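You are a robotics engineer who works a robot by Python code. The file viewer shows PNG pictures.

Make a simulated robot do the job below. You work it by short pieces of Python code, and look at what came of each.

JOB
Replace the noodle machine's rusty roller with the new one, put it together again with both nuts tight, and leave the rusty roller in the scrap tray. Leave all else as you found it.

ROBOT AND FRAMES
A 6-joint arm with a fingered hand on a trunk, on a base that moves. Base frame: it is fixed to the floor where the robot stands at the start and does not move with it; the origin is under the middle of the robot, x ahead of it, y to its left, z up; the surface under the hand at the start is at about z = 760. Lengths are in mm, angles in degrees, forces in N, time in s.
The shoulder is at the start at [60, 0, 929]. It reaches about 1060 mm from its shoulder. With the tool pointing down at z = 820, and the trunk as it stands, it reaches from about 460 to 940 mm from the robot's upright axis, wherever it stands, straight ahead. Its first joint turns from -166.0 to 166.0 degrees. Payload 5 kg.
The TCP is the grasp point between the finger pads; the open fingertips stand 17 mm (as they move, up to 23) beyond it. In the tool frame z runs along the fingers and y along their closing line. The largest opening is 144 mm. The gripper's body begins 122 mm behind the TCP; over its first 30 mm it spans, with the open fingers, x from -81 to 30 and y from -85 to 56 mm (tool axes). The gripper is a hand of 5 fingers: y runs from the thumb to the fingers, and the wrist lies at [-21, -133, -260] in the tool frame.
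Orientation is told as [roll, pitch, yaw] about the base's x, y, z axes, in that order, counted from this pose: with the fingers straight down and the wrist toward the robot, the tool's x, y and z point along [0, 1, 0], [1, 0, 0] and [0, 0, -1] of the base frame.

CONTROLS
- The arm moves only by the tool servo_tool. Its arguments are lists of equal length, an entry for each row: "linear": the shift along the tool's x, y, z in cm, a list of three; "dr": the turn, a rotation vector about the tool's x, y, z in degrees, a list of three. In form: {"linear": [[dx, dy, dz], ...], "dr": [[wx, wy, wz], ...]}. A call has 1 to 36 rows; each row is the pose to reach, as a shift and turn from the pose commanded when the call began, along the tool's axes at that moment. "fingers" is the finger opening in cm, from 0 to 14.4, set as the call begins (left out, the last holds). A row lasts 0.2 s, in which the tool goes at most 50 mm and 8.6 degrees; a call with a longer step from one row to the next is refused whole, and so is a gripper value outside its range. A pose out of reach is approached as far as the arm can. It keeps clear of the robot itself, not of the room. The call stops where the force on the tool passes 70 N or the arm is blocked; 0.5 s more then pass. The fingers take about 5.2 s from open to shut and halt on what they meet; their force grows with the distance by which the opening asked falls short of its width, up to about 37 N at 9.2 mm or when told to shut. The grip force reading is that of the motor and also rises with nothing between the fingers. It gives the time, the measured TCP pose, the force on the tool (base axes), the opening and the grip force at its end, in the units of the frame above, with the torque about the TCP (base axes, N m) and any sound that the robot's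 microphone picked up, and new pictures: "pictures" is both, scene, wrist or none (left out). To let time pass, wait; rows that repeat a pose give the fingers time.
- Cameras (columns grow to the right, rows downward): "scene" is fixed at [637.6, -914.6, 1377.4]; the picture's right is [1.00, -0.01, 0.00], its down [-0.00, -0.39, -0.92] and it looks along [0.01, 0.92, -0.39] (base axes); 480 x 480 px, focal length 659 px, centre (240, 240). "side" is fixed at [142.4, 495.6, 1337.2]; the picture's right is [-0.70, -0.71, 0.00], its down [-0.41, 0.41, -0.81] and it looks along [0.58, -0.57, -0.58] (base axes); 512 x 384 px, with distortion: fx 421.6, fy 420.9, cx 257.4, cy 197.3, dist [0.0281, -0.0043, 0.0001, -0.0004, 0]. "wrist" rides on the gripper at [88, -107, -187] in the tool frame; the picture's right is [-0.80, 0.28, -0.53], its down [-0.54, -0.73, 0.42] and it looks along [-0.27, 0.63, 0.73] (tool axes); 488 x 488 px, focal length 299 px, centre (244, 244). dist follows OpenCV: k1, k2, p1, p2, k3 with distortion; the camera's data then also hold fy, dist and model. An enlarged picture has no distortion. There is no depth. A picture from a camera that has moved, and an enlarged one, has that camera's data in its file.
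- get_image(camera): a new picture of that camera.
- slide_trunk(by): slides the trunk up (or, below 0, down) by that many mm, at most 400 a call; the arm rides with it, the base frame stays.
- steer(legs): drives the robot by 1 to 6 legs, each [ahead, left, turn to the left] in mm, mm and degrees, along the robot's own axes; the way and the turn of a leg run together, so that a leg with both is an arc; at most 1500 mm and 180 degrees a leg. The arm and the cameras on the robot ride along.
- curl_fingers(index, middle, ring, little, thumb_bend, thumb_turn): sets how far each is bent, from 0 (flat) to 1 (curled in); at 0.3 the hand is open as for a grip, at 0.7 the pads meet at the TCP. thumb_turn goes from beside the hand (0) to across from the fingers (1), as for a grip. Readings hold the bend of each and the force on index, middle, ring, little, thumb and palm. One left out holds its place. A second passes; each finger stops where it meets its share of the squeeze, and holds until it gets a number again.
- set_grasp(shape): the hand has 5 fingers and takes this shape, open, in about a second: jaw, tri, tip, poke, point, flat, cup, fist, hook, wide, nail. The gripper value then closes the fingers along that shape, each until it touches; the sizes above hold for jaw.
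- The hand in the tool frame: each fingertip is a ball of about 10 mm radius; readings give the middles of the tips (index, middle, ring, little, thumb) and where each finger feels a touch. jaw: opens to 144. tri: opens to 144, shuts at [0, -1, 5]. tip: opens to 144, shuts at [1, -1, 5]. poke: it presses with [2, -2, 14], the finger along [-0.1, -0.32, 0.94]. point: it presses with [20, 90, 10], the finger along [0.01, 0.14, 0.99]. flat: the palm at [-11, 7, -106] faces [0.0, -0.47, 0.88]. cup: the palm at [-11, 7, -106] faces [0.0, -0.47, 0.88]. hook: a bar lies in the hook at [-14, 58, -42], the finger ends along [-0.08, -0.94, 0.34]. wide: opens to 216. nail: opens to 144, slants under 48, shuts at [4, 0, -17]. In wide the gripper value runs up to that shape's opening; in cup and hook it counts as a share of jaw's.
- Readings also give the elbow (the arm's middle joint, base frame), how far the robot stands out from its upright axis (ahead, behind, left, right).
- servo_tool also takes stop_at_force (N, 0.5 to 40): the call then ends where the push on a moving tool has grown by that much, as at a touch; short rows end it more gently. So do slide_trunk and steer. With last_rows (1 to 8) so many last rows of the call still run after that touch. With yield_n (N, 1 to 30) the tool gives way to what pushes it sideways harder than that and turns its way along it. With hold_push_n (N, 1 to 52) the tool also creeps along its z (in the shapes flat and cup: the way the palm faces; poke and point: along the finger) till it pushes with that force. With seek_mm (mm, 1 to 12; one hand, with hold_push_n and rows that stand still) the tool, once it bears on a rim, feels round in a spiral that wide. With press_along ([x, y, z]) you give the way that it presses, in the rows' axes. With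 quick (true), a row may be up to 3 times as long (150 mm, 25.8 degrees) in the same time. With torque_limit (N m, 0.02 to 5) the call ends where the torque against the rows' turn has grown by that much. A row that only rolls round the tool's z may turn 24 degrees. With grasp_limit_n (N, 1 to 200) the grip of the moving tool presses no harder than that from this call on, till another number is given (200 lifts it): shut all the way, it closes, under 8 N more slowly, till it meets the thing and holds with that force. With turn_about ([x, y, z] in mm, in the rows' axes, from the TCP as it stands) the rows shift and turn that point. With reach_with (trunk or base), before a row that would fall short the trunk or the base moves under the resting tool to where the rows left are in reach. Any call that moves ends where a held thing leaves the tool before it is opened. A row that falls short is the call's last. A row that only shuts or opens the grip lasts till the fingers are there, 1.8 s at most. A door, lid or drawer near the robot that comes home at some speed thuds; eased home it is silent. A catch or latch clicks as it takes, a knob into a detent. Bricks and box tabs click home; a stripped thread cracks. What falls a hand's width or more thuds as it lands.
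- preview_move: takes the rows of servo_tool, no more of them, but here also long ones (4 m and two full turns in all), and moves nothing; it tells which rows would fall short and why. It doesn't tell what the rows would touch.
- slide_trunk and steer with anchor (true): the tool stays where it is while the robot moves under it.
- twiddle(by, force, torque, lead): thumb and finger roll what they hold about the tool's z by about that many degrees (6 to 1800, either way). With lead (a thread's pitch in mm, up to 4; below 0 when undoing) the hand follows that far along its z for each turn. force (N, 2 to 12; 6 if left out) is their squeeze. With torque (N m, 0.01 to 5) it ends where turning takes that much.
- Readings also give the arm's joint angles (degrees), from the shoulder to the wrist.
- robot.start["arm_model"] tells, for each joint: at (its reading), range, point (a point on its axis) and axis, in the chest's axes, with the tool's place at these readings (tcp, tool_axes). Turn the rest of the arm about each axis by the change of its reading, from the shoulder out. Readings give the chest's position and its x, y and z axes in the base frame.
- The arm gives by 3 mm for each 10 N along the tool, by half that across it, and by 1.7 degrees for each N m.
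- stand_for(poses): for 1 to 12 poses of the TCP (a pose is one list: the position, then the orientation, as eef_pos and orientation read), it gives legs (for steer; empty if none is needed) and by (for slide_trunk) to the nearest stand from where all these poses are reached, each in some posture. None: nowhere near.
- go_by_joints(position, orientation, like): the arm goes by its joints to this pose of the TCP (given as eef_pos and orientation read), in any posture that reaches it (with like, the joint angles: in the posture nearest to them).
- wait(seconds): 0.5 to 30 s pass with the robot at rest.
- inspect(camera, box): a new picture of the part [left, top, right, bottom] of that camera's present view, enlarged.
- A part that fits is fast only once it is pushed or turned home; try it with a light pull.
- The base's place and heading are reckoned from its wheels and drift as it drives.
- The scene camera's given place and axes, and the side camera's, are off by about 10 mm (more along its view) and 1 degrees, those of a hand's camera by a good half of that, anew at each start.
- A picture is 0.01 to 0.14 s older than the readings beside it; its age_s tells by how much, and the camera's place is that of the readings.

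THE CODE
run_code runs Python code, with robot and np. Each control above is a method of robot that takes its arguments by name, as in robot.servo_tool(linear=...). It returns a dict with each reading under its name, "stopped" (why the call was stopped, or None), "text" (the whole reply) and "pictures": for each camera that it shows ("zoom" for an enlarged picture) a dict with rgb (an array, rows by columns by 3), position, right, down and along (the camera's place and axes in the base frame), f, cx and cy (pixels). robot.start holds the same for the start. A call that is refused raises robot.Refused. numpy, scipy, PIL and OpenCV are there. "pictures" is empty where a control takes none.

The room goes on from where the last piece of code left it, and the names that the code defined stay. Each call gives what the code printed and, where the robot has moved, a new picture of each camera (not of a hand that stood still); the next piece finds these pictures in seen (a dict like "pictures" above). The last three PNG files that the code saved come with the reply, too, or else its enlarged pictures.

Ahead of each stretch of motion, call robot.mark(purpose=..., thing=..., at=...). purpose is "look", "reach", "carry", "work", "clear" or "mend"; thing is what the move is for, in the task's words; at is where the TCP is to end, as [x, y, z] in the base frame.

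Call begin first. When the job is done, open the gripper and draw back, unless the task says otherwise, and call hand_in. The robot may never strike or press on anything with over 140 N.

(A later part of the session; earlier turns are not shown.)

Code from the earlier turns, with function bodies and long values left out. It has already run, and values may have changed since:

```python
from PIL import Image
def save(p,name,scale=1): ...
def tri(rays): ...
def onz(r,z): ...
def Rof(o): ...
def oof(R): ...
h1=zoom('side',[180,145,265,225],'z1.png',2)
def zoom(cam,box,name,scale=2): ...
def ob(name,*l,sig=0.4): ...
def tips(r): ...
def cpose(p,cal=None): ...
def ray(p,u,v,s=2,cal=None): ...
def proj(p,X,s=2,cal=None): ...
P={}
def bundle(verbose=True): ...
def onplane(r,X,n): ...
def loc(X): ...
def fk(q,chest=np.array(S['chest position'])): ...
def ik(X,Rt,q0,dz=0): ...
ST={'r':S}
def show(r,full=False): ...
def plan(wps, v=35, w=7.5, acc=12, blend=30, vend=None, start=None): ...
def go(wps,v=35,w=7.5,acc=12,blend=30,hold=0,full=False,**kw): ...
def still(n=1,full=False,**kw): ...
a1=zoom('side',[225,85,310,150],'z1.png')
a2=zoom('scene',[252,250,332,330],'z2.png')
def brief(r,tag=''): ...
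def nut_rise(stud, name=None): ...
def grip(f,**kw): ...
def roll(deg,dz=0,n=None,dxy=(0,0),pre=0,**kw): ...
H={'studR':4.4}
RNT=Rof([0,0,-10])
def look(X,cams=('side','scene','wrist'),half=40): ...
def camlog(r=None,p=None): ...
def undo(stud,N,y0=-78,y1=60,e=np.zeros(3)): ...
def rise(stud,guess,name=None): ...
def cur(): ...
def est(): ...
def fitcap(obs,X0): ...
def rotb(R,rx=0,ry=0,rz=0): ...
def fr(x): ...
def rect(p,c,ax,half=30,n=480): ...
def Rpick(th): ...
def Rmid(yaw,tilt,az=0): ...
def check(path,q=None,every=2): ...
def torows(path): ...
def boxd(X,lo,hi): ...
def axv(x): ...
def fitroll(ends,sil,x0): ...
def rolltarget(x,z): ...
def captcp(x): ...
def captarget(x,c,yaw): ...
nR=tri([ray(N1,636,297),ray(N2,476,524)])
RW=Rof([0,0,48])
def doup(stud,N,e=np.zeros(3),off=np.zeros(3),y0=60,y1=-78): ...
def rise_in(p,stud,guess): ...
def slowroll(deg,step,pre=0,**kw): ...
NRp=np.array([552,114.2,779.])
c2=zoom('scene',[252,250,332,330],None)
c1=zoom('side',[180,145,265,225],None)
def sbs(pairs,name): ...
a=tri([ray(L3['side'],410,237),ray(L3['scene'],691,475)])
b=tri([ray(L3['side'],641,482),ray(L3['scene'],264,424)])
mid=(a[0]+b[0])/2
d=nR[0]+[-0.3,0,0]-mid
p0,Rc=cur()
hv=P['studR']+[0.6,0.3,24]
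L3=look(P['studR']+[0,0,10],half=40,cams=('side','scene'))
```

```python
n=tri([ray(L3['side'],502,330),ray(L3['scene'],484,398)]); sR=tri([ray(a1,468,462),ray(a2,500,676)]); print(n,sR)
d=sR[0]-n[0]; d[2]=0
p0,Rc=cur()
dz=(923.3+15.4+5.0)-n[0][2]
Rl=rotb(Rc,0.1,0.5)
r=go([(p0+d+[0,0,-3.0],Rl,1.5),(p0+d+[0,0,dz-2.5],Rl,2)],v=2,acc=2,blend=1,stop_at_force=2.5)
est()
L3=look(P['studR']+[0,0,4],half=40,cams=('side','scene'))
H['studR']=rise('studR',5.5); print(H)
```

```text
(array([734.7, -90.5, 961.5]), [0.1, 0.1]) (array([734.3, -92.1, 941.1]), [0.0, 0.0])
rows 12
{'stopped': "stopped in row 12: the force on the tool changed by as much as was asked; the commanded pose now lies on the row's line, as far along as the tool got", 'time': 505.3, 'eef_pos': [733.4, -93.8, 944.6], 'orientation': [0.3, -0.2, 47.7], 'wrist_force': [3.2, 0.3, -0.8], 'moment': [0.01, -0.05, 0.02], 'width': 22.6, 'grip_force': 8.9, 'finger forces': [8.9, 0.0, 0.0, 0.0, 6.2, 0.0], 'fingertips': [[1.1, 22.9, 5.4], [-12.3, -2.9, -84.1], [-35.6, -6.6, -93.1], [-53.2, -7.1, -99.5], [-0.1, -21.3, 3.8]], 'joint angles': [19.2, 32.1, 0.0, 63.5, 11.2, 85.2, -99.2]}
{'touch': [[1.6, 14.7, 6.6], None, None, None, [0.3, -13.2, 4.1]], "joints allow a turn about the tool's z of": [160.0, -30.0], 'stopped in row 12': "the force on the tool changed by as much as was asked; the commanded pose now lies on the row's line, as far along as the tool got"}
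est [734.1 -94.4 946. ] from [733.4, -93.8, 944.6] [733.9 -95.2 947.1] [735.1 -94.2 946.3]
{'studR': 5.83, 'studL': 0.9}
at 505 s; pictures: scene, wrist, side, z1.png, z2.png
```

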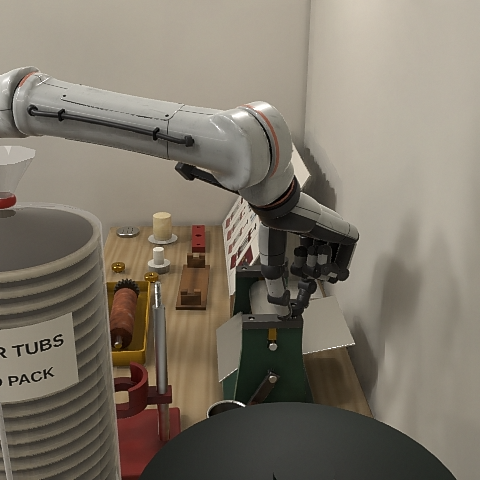

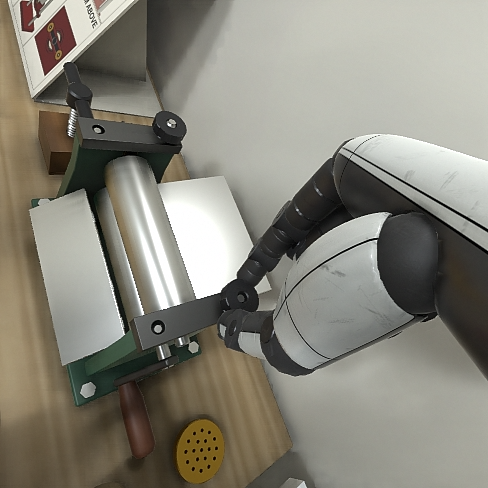

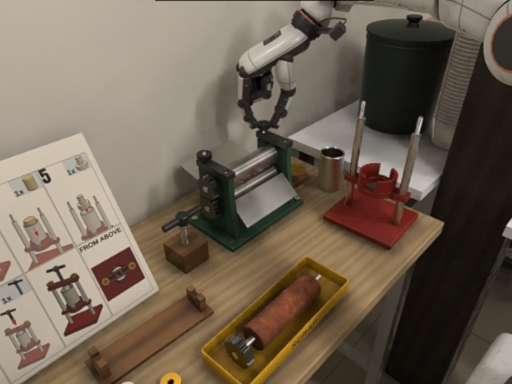

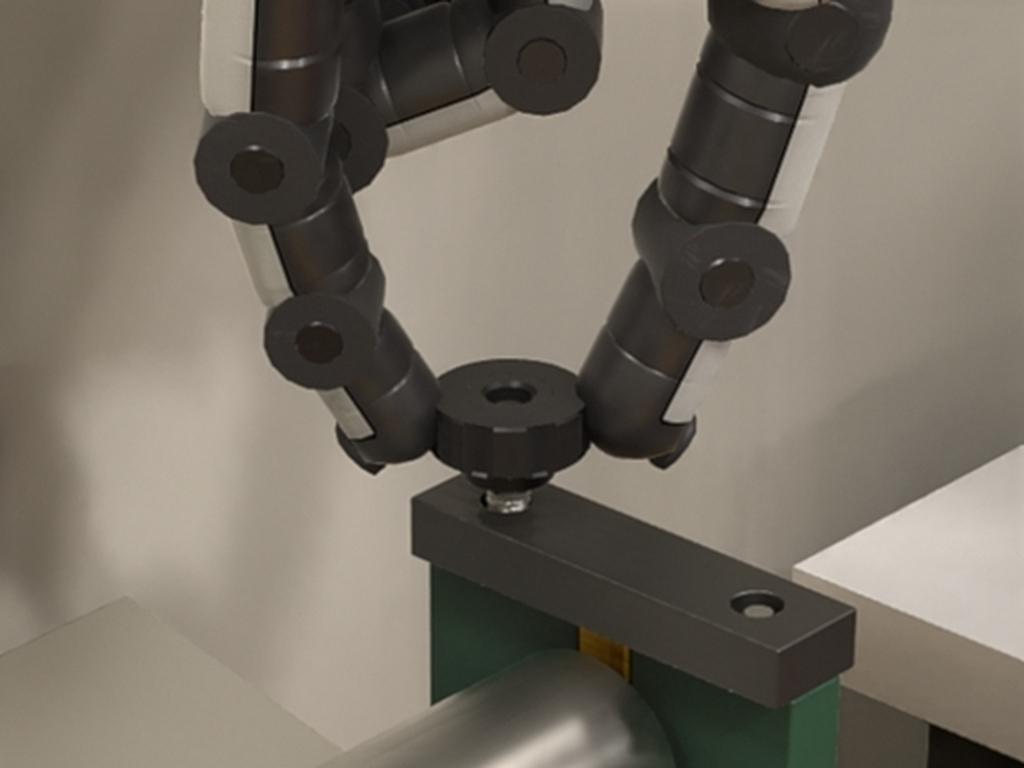

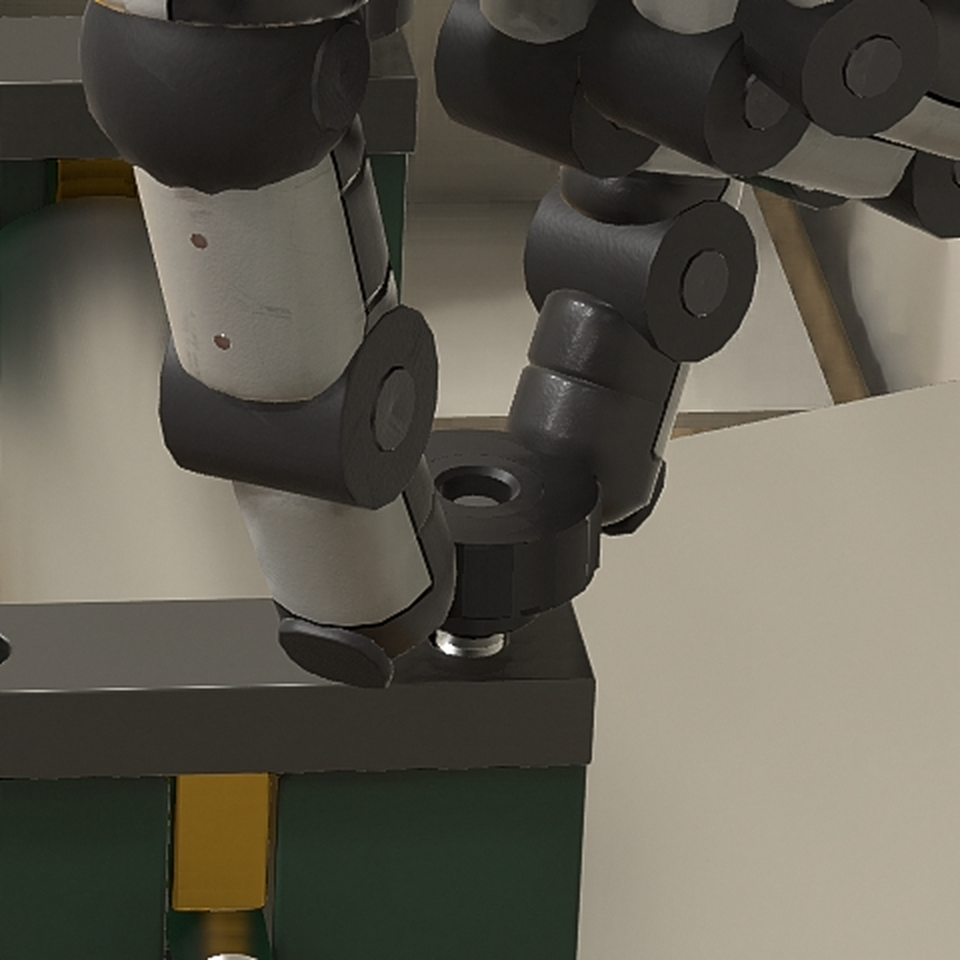

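```python
robot.mark(purpose='work',thing='right nut: screw on and tighten',at=P['studR'].tolist())
r=roll(-78-ST['r']['orientation'][2],-1.0,n=11,dxy=(0.5,1.3),torque_limit=0.15); brief(r,'turn')
print(r['text'])
```

```text
turn None t 508.0 [733.2, -93.1, 944.5] [0.0, 0.2, -78.0] F [-1.9, 1.1, 1.2] M [0.03, 0.05, 0.03] w 23.0 ff 7.3 8.5 {}
time: 508.0
eef_pos: [733.2, -93.1, 944.5]
orientation: [0.0, 0.2, -78.0]
wrist_force: [-1.9, 1.1, 1.2]
moment: [0.03, 0.05, 0.03]
width: 23.0
grip_force: 9.0
shape: tip
bend: [0.63, 1.0, 1.0, 1.0, 0.64, 1.0]
finger forces: [7.3, 0.0, 0.0, 0.0, 8.5, 0.0]
fingertips: [[1.0, 21.6, 5.0], [-12.3, -2.9, -84.1], [-35.6, -6.6, -93.1], [-53.2, -7.1, -99.5], [-0.2, -23.2, 3.7]]
touch: [[0.9, 13.7, 5.6], -, -, -, [-0.3, -13.8, 3.5]]
joint angles: [-3.0, 30.3, 0.0, 66.2, -65.6, 94.9, 58.1]
elbow: [271.7, 13.5, 1214.7]
joints allow a turn about the tool's z of: [30.0, -160.0]
trunk travel left (down, up): [-338.0, 252.0]
robot x, y, heading: [-1.8, 2.5, -0.2]
stands out: [811.0, 319.0, 319.0, 319.0]
chest position: [1.4, -0.1, 928.5]
chest axes: [[1.0, 0.0, -0.0012], [0.0, 1.0, -0.0004], [0.0012, 0.0004, 1.0]]
at 508 s; pictures: scene, wrist, side
```

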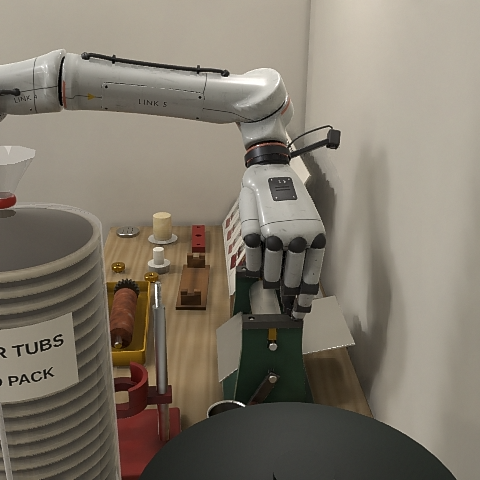

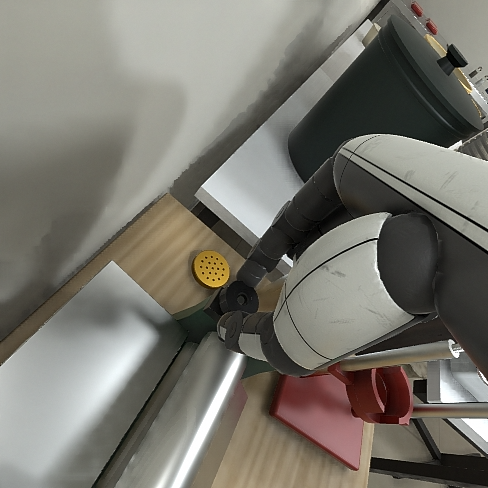

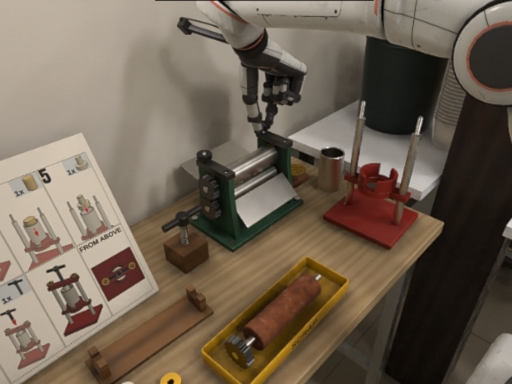

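```python
e,state=doup('studR',4,e=np.array([0,0,0.3]),off=np.zeros(3)); print(e,state)
```

```text
back None t 512.2 [734.0, -92.8, 944.3] [0.1, -0.1, 60.0] F [0.2, 1.1, 0.0] M [0.0, -0.01, 0.02] w 37.3 ff 0.1 0.1 {}
   rise 5.39 -0.44 [734.6 -93.2 945.2]
turn None t 515.8 [734.4, -91.0, 942.9] [-0.2, 0.1, -78.1] F [-2.4, -0.2, -0.1] M [-0.02, 0.04, 0.04] w 23.6 ff 6.5 6.3 {}
back None t 519.5 [733.7, -91.5, 945.2] [0.2, -0.1, 60.2] F [0.5, -0.4, 0.2] M [-0.02, 0.03, 0.03] w 36.6 ff 0.1 0.1 {}
   rise 4.87 -0.52 [734.3 -92.2 944.9]
turn None t 523.1 [734.2, -92.8, 941.9] [0.0, 0.2, -78.1] F [0.6, -3.2, -0.1] M [-0.03, 0.0, 0.02] w 25.6 ff 8.0 5.1 {}
back None t 526.9 [733.5, -90.9, 944.5] [-0.2, 0.0, 59.9] F [-1.3, 0.8, 0.8] M [-0.03, -0.01, 0.01] w 39.2 ff 0.0 0.1 {}
   rise 4.43 -0.44 [733.9 -91.7 944.4]
turn None t 530.4 [734.4, -91.1, 943.8] [0.2, -0.1, -77.8] F [1.0, -2.3, -0.5] M [-0.05, -0.02, 0.03] w 23.8 ff 7.5 4.7 {}
back None t 534.1 [734.3, -91.2, 943.3] [-0.1, -0.2, 60.3] F [-0.1, -0.7, 0.5] M [-0.01, 0.02, 0.0] w 38.2 ff 0.0 0.0 {}
   rise 3.96 -0.47 [733.8 -92.4 943.4]
turn None t 537.5 [734.6, -91.3, 942.7] [0.0, 0.2, -78.4] F [1.0, -1.4, -0.8] M [-0.02, -0.01, 0.05] w 25.9 ff 7.4 5.6 {}
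[ 0.1  0.2 -0. ] shut
at 537 s; pictures: scene, wrist, side, z1.png
```

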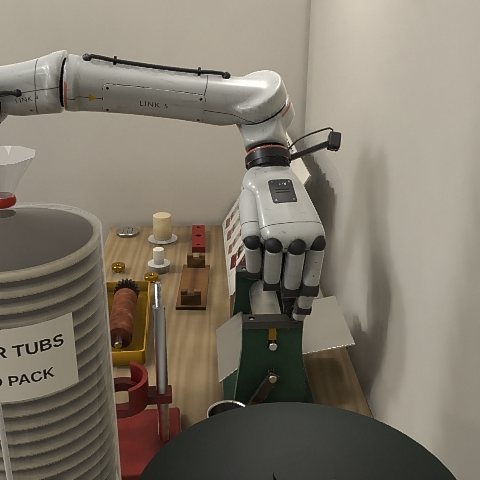

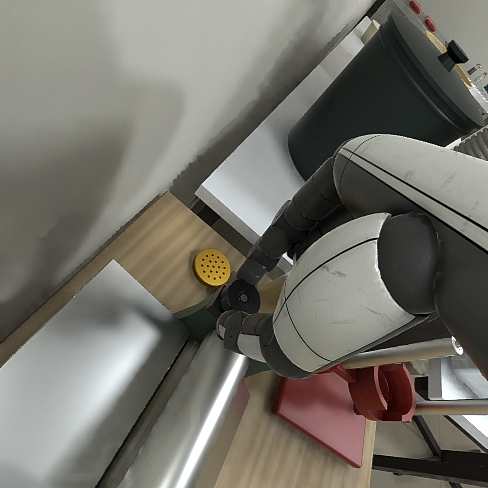

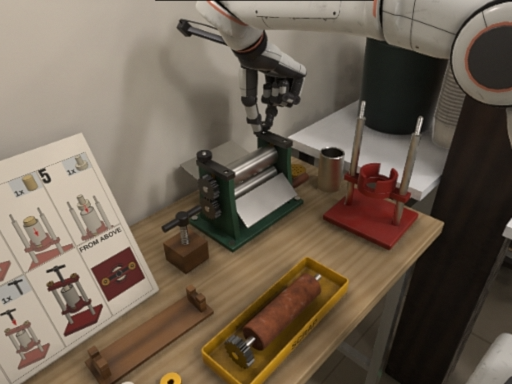

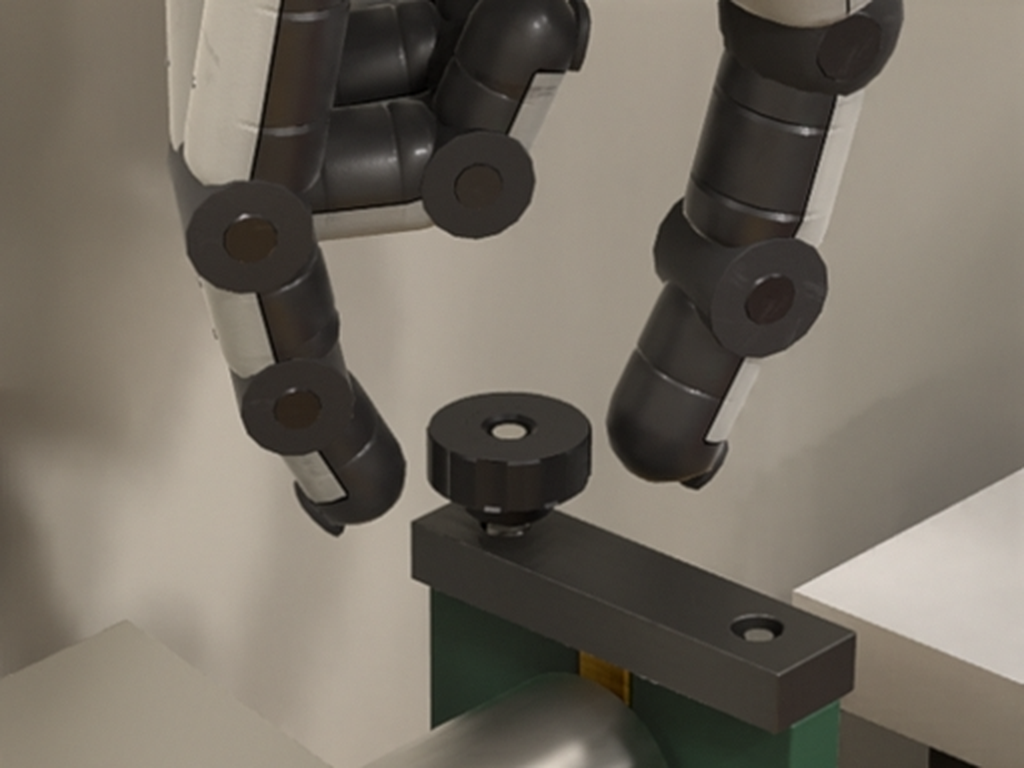

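```python
e,state=doup('studR',6,e=e,off=np.zeros(3)); print(e,state)
```

```text
back None t 541.2 [734.7, -92.4, 942.5] [0.0, -0.1, 60.4] F [-0.1, -0.5, 0.7] M [-0.04, -0.05, 0.02] w 36.5 ff 0.0 0.1 {}
   rise 3.55 -0.41 [734.6 -92.5 943. ]
turn None t 544.6 [734.3, -90.8, 942.4] [0.4, -0.1, -78.4] F [0.3, -2.9, 0.1] M [-0.04, -0.04, 0.03] w 23.7 ff 7.6 5.2 {}
back None t 548.3 [733.5, -90.3, 942.7] [-0.1, 0.0, 60.2] F [-0.3, -0.9, -0.2] M [-0.01, 0.01, -0.01] w 39.0 ff 0.0 0.1 {}
   rise 3.03 -0.52 [733.6 -91.1 942.6]
turn None t 551.9 [734.9, -92.0, 940.5] [0.1, 0.2, -78.2] F [4.2, -1.0, 1.5] M [-0.06, -0.05, 0.05] w 24.3 ff 7.7 6.0 {}
back None t 556.5 [734.5, -90.6, 940.0] [-0.1, 0.0, 60.3] F [0.8, 0.1, 0.1] M [0.0, -0.01, 0.02] w 37.7 ff 0.0 0.1 {}
   rise 2.61 -0.42 [734.5 -91.1 940.8]
turn None t 560.1 [733.6, -91.0, 941.6] [0.1, 0.2, -78.4] F [3.3, -0.1, 0.6] M [-0.01, -0.04, 0.01] w 25.8 ff 7.0 5.6 {}
back None t 563.8 [734.1, -91.1, 941.8] [0.1, -0.1, 60.3] F [0.5, 0.8, 0.8] M [0.0, 0.04, -0.01] w 38.3 ff 0.0 0.0 {}
   rise 2.07 -0.54 [733.9 -91.3 942.4]
turn None t 567.3 [733.8, -90.7, 941.5] [0.1, 0.1, -78.3] F [4.5, -1.6, 1.4] M [-0.04, 0.0, 0.01] w 24.5 ff 7.3 5.9 {}
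back None t 571.8 [733.0, -91.6, 942.3] [-0.1, 0.1, 60.5] F [0.1, -0.4, 0.3] M [0.01, 0.0, 0.03] w 38.1 ff 0.0 0.1 {}
   rise 1.64 -0.43 [734.  -92.  942.6]
turn None t 575.7 [733.7, -92.5, 939.5] [-0.1, 0.3, -78.4] F [3.5, -2.0, 0.1] M [-0.01, -0.03, 0.05] w 25.7 ff 6.9 5.4 {}
back None t 579.4 [733.1, -91.8, 941.3] [0.1, 0.0, 60.3] F [-0.5, -1.2, 1.0] M [-0.04, -0.07, 0.03] w 37.9 ff 0.0 0.0 {}
   rise 1.14 -0.5 [734.1 -91.6 942.4]
[ 0.  -0.1 -0.1] open
at 579 s; pictures: scene, wrist, side, z1.png
```

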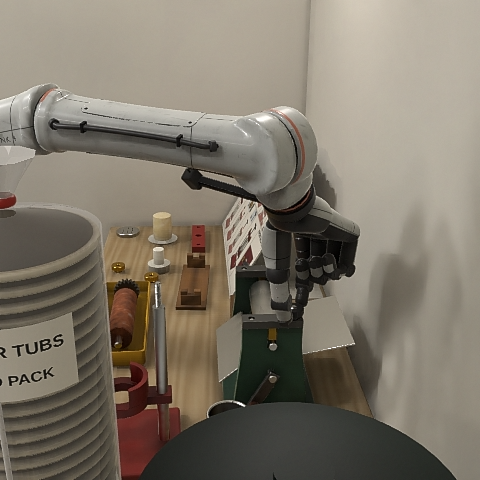

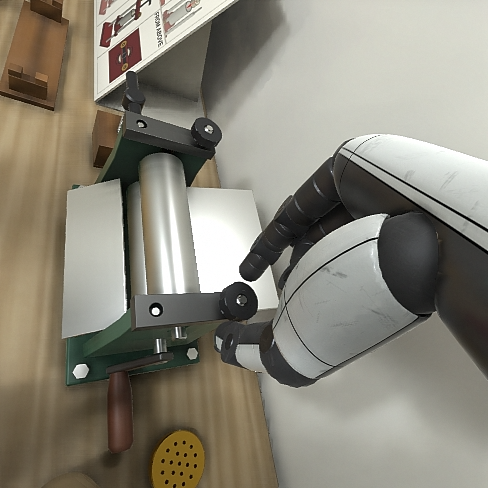

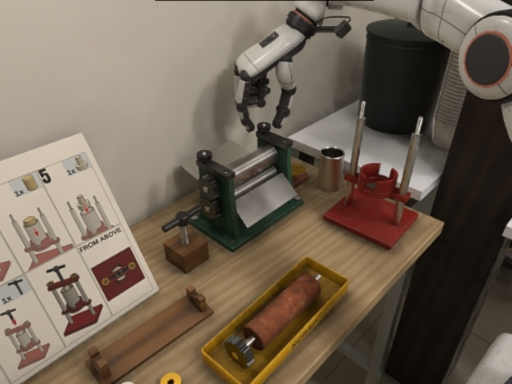

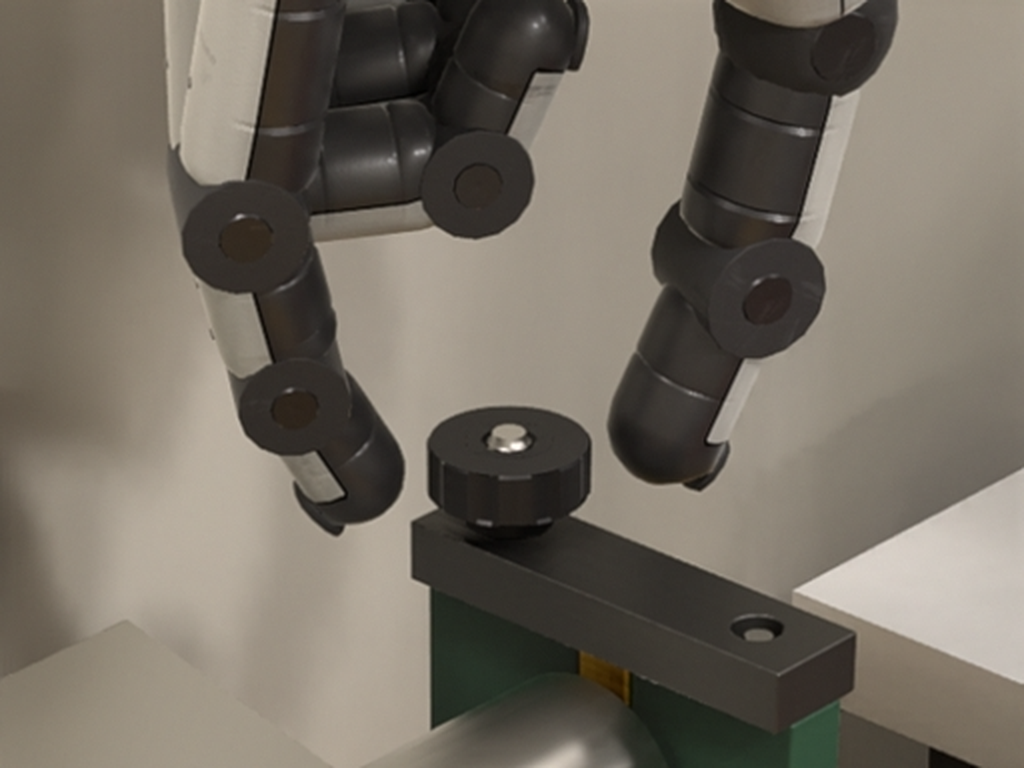

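```python
r=slowroll(-136,6,pre=1,fingers=0,grasp_limit_n=26,torque_limit=0.35); brief(r,'tight'); print(r['text'])
```

```text
tight None t 585.4 [733.3, -92.7, 940.5] [0.2, 0.4, -75.7] F [-8.3, -2.6, 0.1] M [-0.11, 0.02, 0.03] w 19.8 ff 24.6 24.6 {}
time: 585.4
eef_pos: [733.3, -92.7, 940.5]
orientation: [0.2, 0.4, -75.7]
wrist_force: [-8.3, -2.6, 0.1]
moment: [-0.11, 0.02, 0.03]
width: 19.8
grip_force: 26.1
shape: tip
bend: [0.64, 1.0, 1.0, 1.0, 0.64, 1.0]
finger forces: [24.6, 0.1, 0.1, 0.0, 24.6, 0.0]
fingertips: [[3.9, 20.3, 5.6], [-11.6, -3.2, -83.6], [-34.5, -6.1, -93.2], [-52.2, -7.6, -99.9], [1.3, -21.6, 3.1]]
touch: [[4.3, 13.5, 6.1], -, -, -, [1.2, -13.9, 3.3]]
joint angles: [-2.8, 29.1, 0.0, 68.7, -64.2, 91.4, 58.5]
elbow: [264.0, 9.3, 1217.3]
joints allow a turn about the tool's z of: [30.0, -160.0]
trunk travel left (down, up): [-338.0, 252.0]
robot x, y, heading: [-1.8, 2.5, -0.2]
stands out: [804.0, 319.0, 319.0, 319.0]
chest position: [1.2, -0.2, 928.5]
chest axes: [[1.0, 0.0, -0.001], [0.0, 1.0, -0.0003], [0.001, 0.0003, 1.0]]
at 585 s; pictures: scene, wrist, side
```

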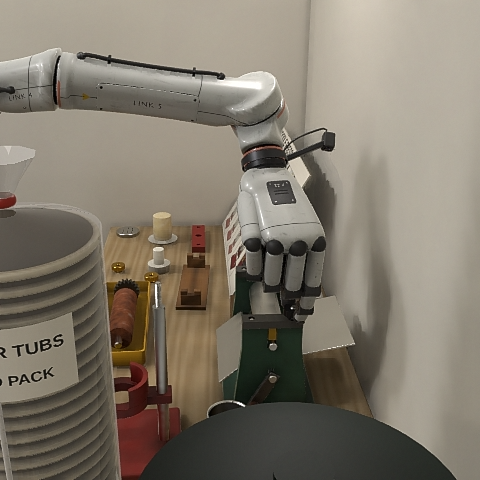

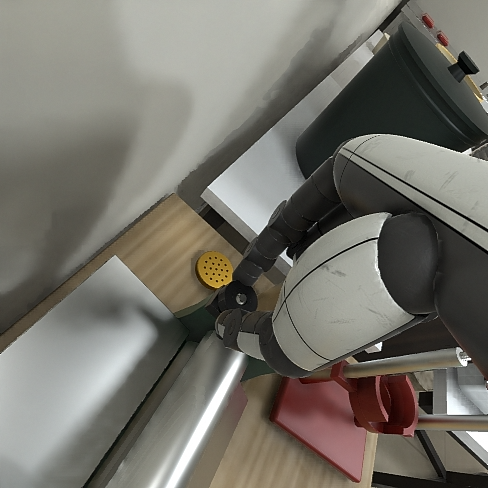

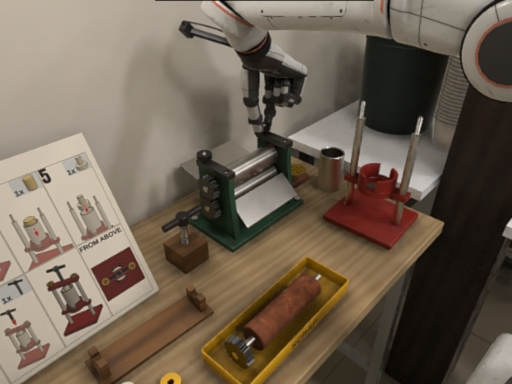

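```python
r=roll(116,1.0,pre=1,fingers=3.8,dxy=(0.2,0.4)); brief(r,'back')
H['studR']=rise('studR',0.4,'z1.png'); pm=(2*cur()[0]+camlog()[0])/3; print(H,pm)
if not r['stopped'] and np.linalg.norm(r['wrist_force'])<5 and H['studR']<1.0:
    r=slowroll(-110,5,pre=1,fingers=0,grasp_limit_n=26,torque_limit=0.35); brief(r,'tight'); print(r['text'])
```

```text
back None t 590.0 [734.2, -91.8, 941.6] [0.1, 0.2, 40.4] F [-0.3, 0.7, 0.7] M [-0.01, 0.03, 0.01] w 38.3 ff 0.0 0.1 {}
{'studR': 0.72, 'studL': 0.9} [734.4 -91.8 941.9]
tight stopped in row 22: the torque grew by the amount asked; the commanded pose is now the measured one t 598.7 [741.1, -85.0, 942.3] [1.0, -0.1, -56.4] F [7.9, 5.3, -0.4] M [0.12, 0.01, 0.2] w 22.9 ff 24.3 20.7 {}
time: 598.7
eef_pos: [741.1, -85.0, 942.3]
orientation: [1.0, -0.1, -56.4]
wrist_force: [7.9, 5.3, -0.4]
moment: [0.12, 0.01, 0.2]
width: 22.9
grip_force: 25.5
shape: tip
bend: [0.65, 1.0, 1.0, 1.0, 0.64, 1.0]
finger forces: [24.3, 0.0, 0.0, 0.1, 20.7, 0.0]
fingertips: [[2.5, 17.8, 3.8], [-12.7, -3.0, -83.6], [-35.1, -5.9, -93.3], [-53.2, -7.5, -100.9], [-1.5, -18.8, 3.2]]
touch: [[-2.0, 13.5, 5.1], -, -, -, [-2.1, -10.8, 4.5]]
joint angles: [-1.2, 22.8, 0.0, 77.6, -54.9, 72.5, 49.7]
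elbow: [233.1, 4.3, 1239.3]
joints allow a turn about the tool's z of: [50.0, -130.0]
trunk travel left (down, up): [-338.0, 252.0]
robot x, y, heading: [-2.1, 2.4, -0.2]
stands out: [797.0, 319.0, 319.0, 319.0]
chest position: [2.0, 0.2, 927.0]
chest axes: [[1.0, -0.0007, -0.0021], [0.0007, 1.0, -0.0007], [0.0021, 0.0007, 1.0]]
stopped in row 22: the torque grew by the amount asked; the commanded pose is now the measured one
at 599 s; pictures: scene, wrist, side, z1.png
```

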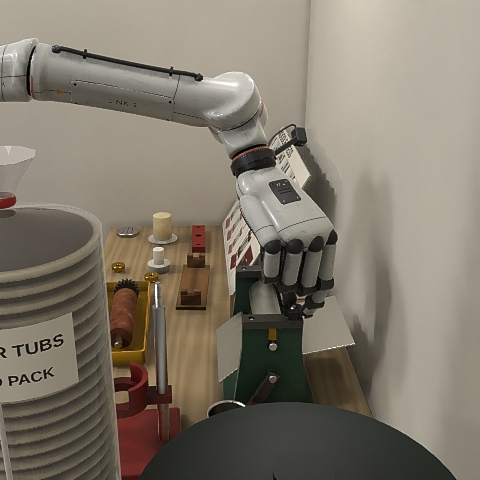

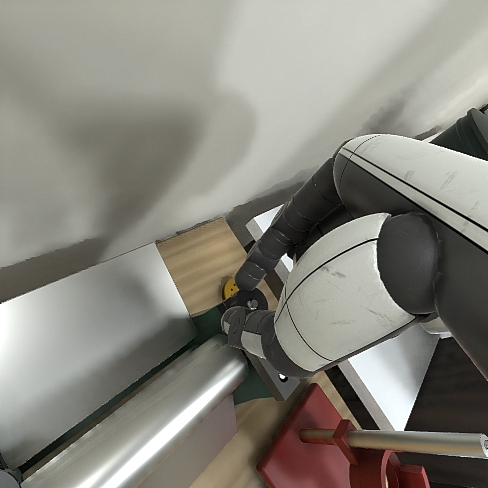

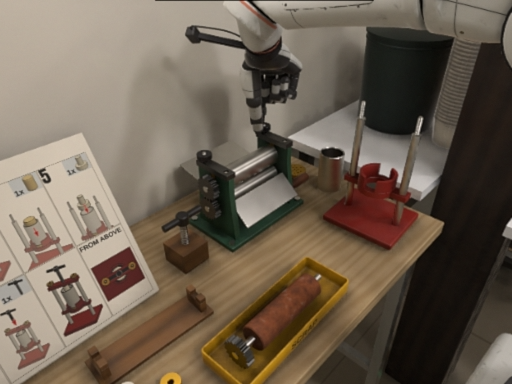

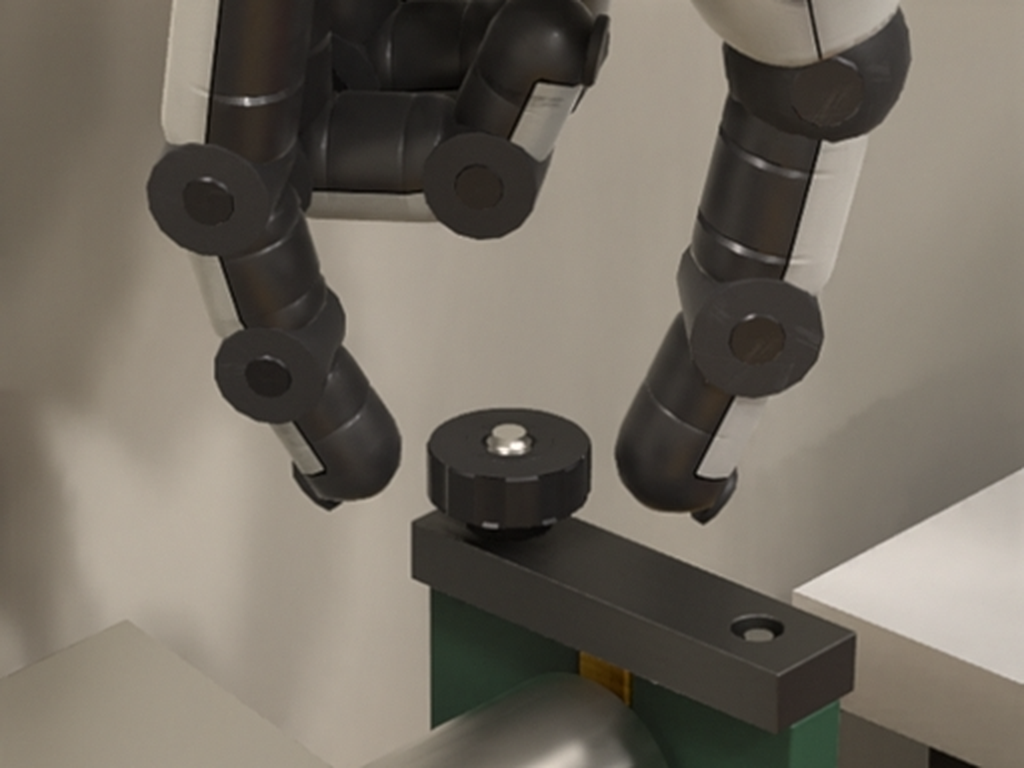

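```python
zoom('wrist',[190,240,310,360],'w1.png'); zoom('side',[230,100,300,152],'s1.png'); zoom('scene',[255,270,335,350],'c1.png')
```

```text
at 599 s; pictures: w1.png, s1.png, c1.png
```

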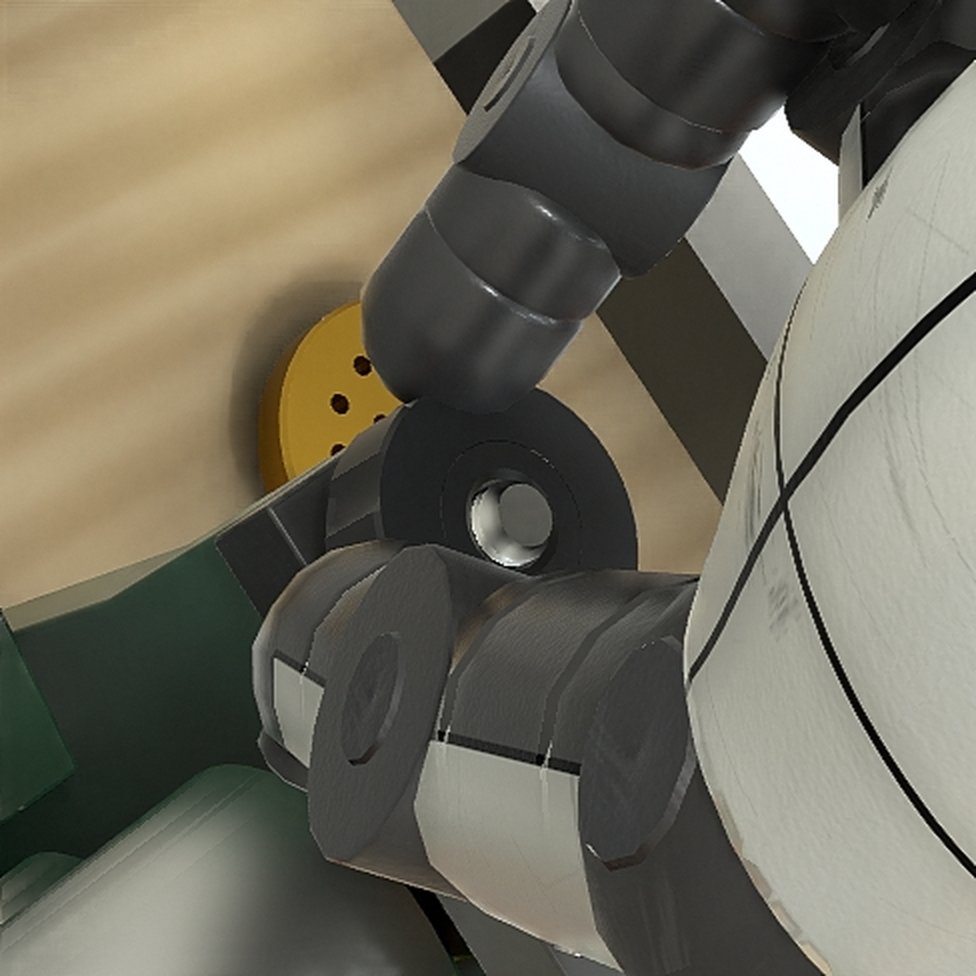

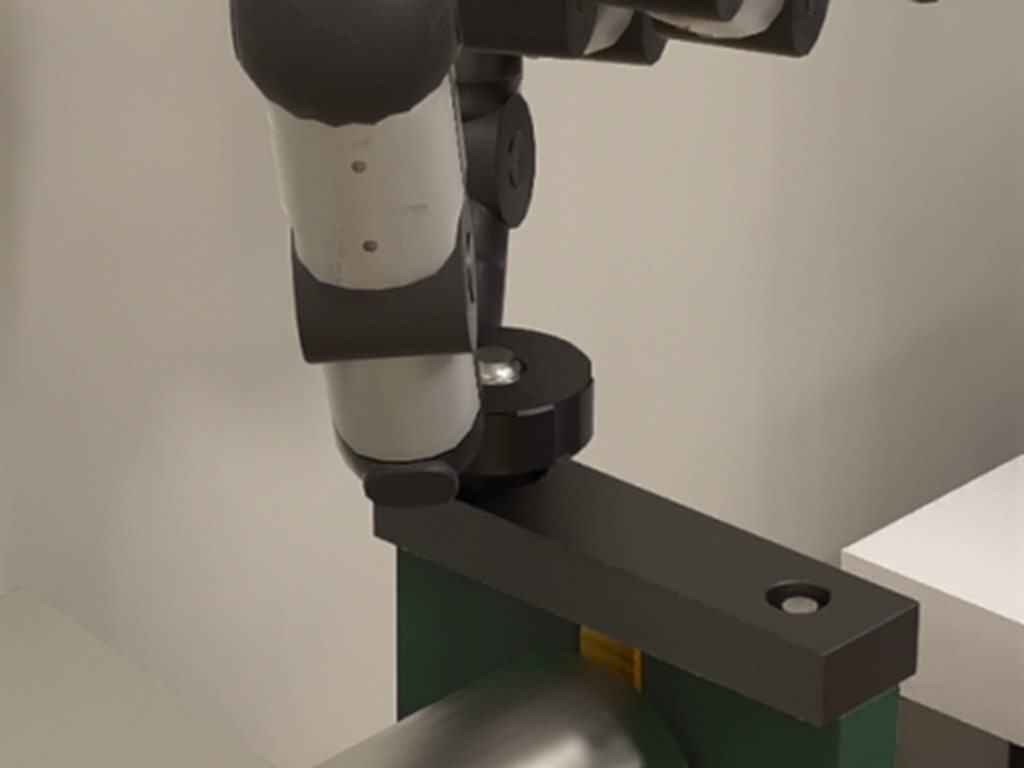

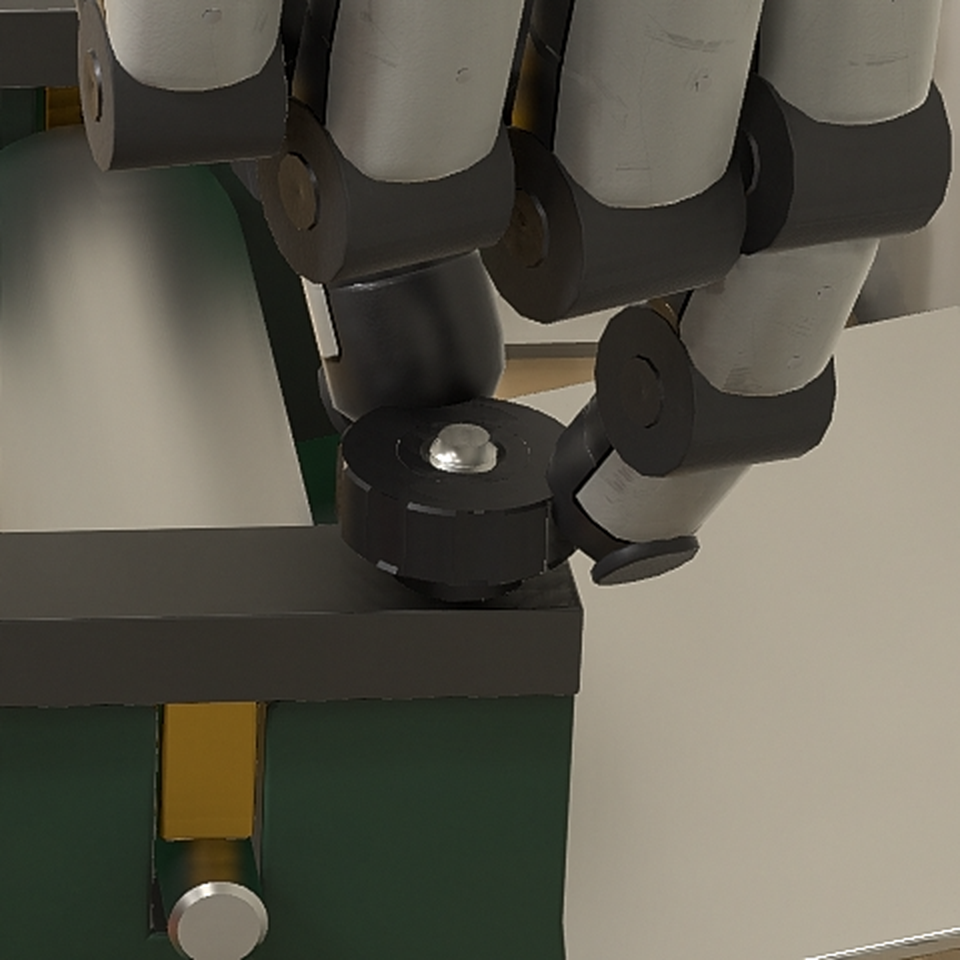

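```python
T=P['studR']+[0,0,0.5]
robot.mark(purpose='mend',thing='right nut: centre the grip again',at=T.tolist())
r=grip(4.0); brief(r,'open')
r=go([(T,Rof([0,0,20]))]); brief(r,'centre')
pm=(2*cur()[0]+camlog()[0])/3; print(pm, rise('studR',0.2,'z1.png'))
n1=zoom('scene',[255,270,335,350],'c1.png'); wz=zoom('wrist',[190,240,310,360],'w1.png')
```

```text
open None t 601.7 [742.8, -85.9, 942.4] [0.9, 0.0, -56.6] F [0.3, 0.7, 0.0] M [-0.01, 0.0, 0.03] w 43.3 ff 0.1 0.1 {}
rows 12
{'stopped': None, 'time': 604.4, 'eef_pos': [731.1, -93.5, 943.9], 'orientation': [-0.1, -0.1, 20.1], 'wrist_force': [-0.5, 0.8, -0.2], 'moment': [0.0, -0.01, 0.04], 'width': 43.3, 'grip_force': 0.0, 'finger forces': [0.0, 0.1, 0.0, 0.1, 0.0, 0.0], 'fingertips': [[1.0, 31.2, 5.4], [-12.3, -5.4, -67.8], [-35.7, -9.7, -79.4], [-52.0, -12.7, -88.0], [-0.4, -31.7, 4.2]], 'joint angles': [16.2, 21.2, 0.0, 79.9, 11.5, 59.5, -64.4]}
{"joints allow a turn about the tool's z of": [130.0, -60.0]}
centre None t 604.4 [731.1, -93.5, 943.9] [-0.1, -0.1, 20.1] F [-0.5, 0.8, -0.2] M [0.0, -0.01, 0.04] w 43.3 ff 0.0 0.0 {}
[731.8 -94.  944.1] 0.78
at 604 s; pictures: scene, wrist, side, z1.png, c1.png, w1.png
```

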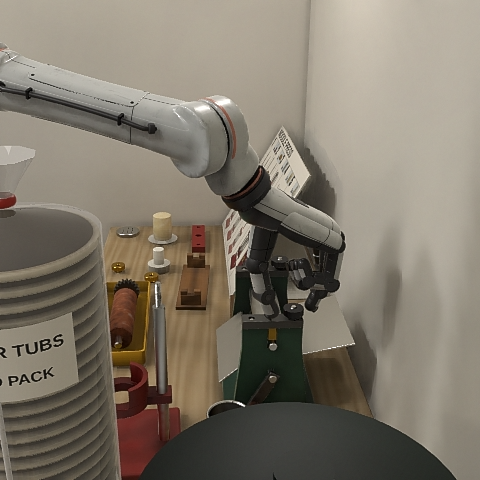

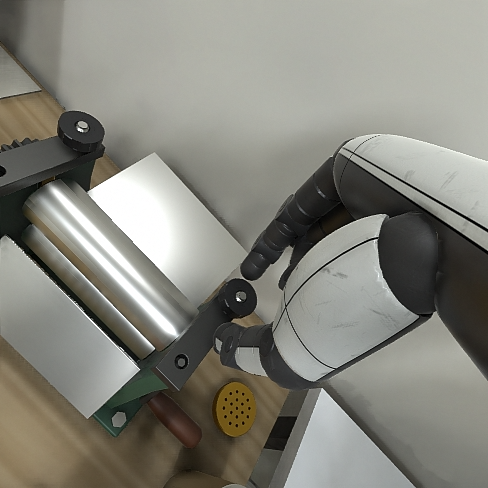

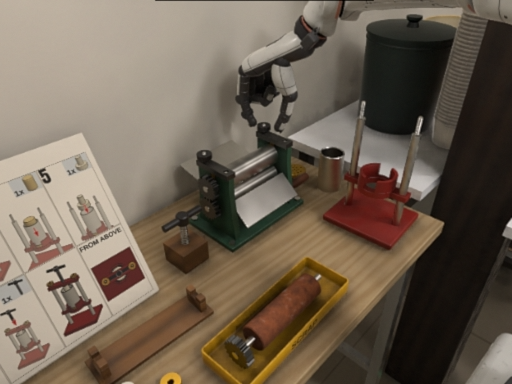

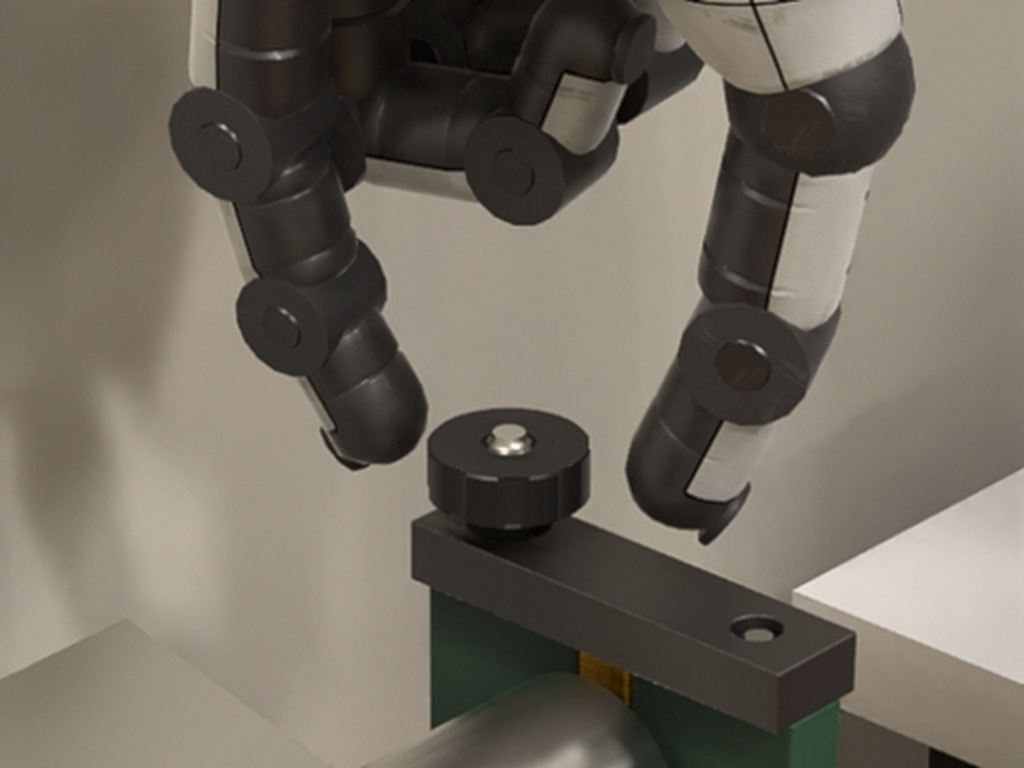

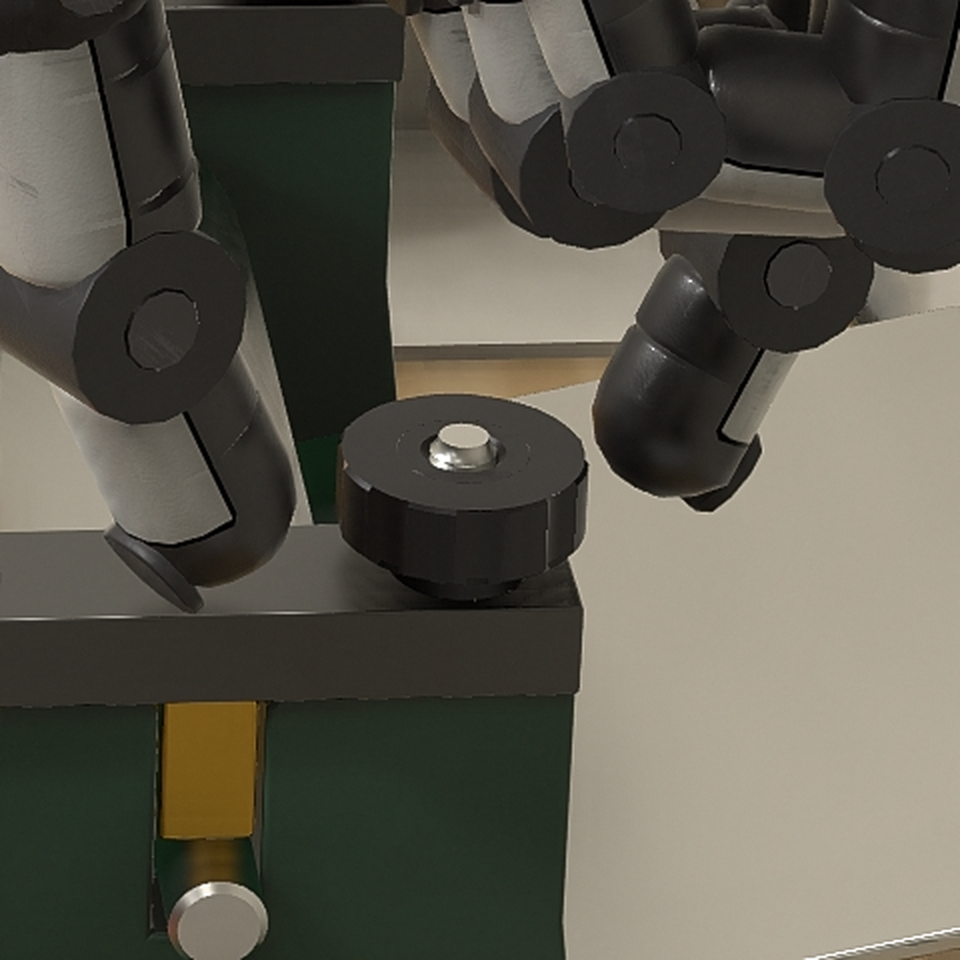

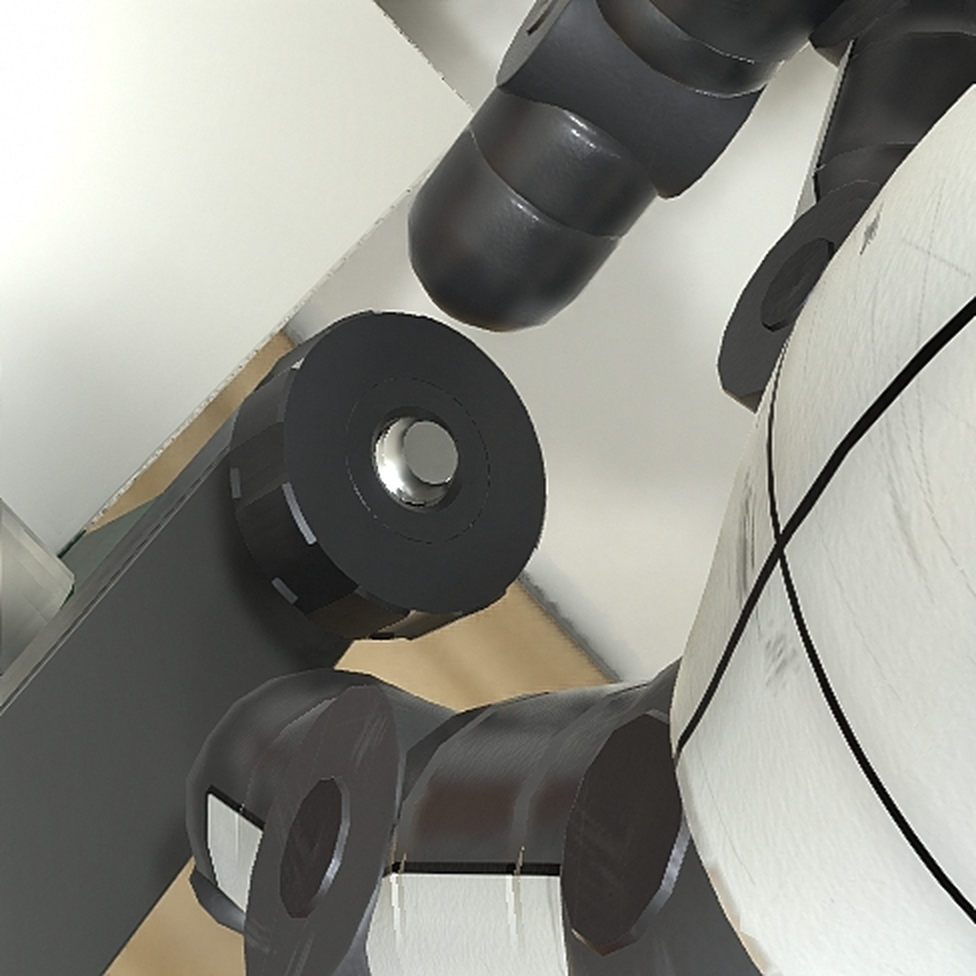

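```python
d=P['studR']+[0,0,0.2]-pm
r=roll(0,d[2],n=2,dxy=d[:2],fingers=3.5); brief(r,'centre')
pm=(2*cur()[0]+camlog()[0])/3; print(pm)
robot.mark(purpose='work',thing='right nut: tighten',at=P['studR'].tolist())
if np.linalg.norm((pm-P['studR'])[:2])<1.0:
    r=grip(0,grasp_limit_n=26); brief(r,'grip'); print(r['fingertips'],r['touch'])
n2=zoom('scene',[255,270,335,350],'c1.png'); wz=zoom('wrist',[190,240,310,360],'w1.png')
```

```text
centre None t 605.3 [734.4, -91.2, 940.6] [0.2, -0.1, 20.0] F [0.3, 0.4, -0.4] M [0.0, 0.0, -0.01] w 37.1 ff 0.2 0.5 {}
[734.2 -91.2 940.9]
grip None t 606.1 [734.3, -91.0, 940.6] [0.2, -0.1, 19.9] F [-0.7, -0.9, 0.7] M [-0.04, -0.01, 0.0] w 30.3 ff 19.8 20.7 {}
[[1.2, 20.8, 3.9], [-12.8, -5.1, -81.5], [-35.0, -8.0, -91.5], [-52.1, -9.1, -99.0], [-0.2, -22.4, 3.9]] [[1.0, 14.6, 3.7], None, None, None, [1.2, -14.3, 3.0]]
at 606 s; pictures: scene, wrist, side, c1.png, w1.png
```

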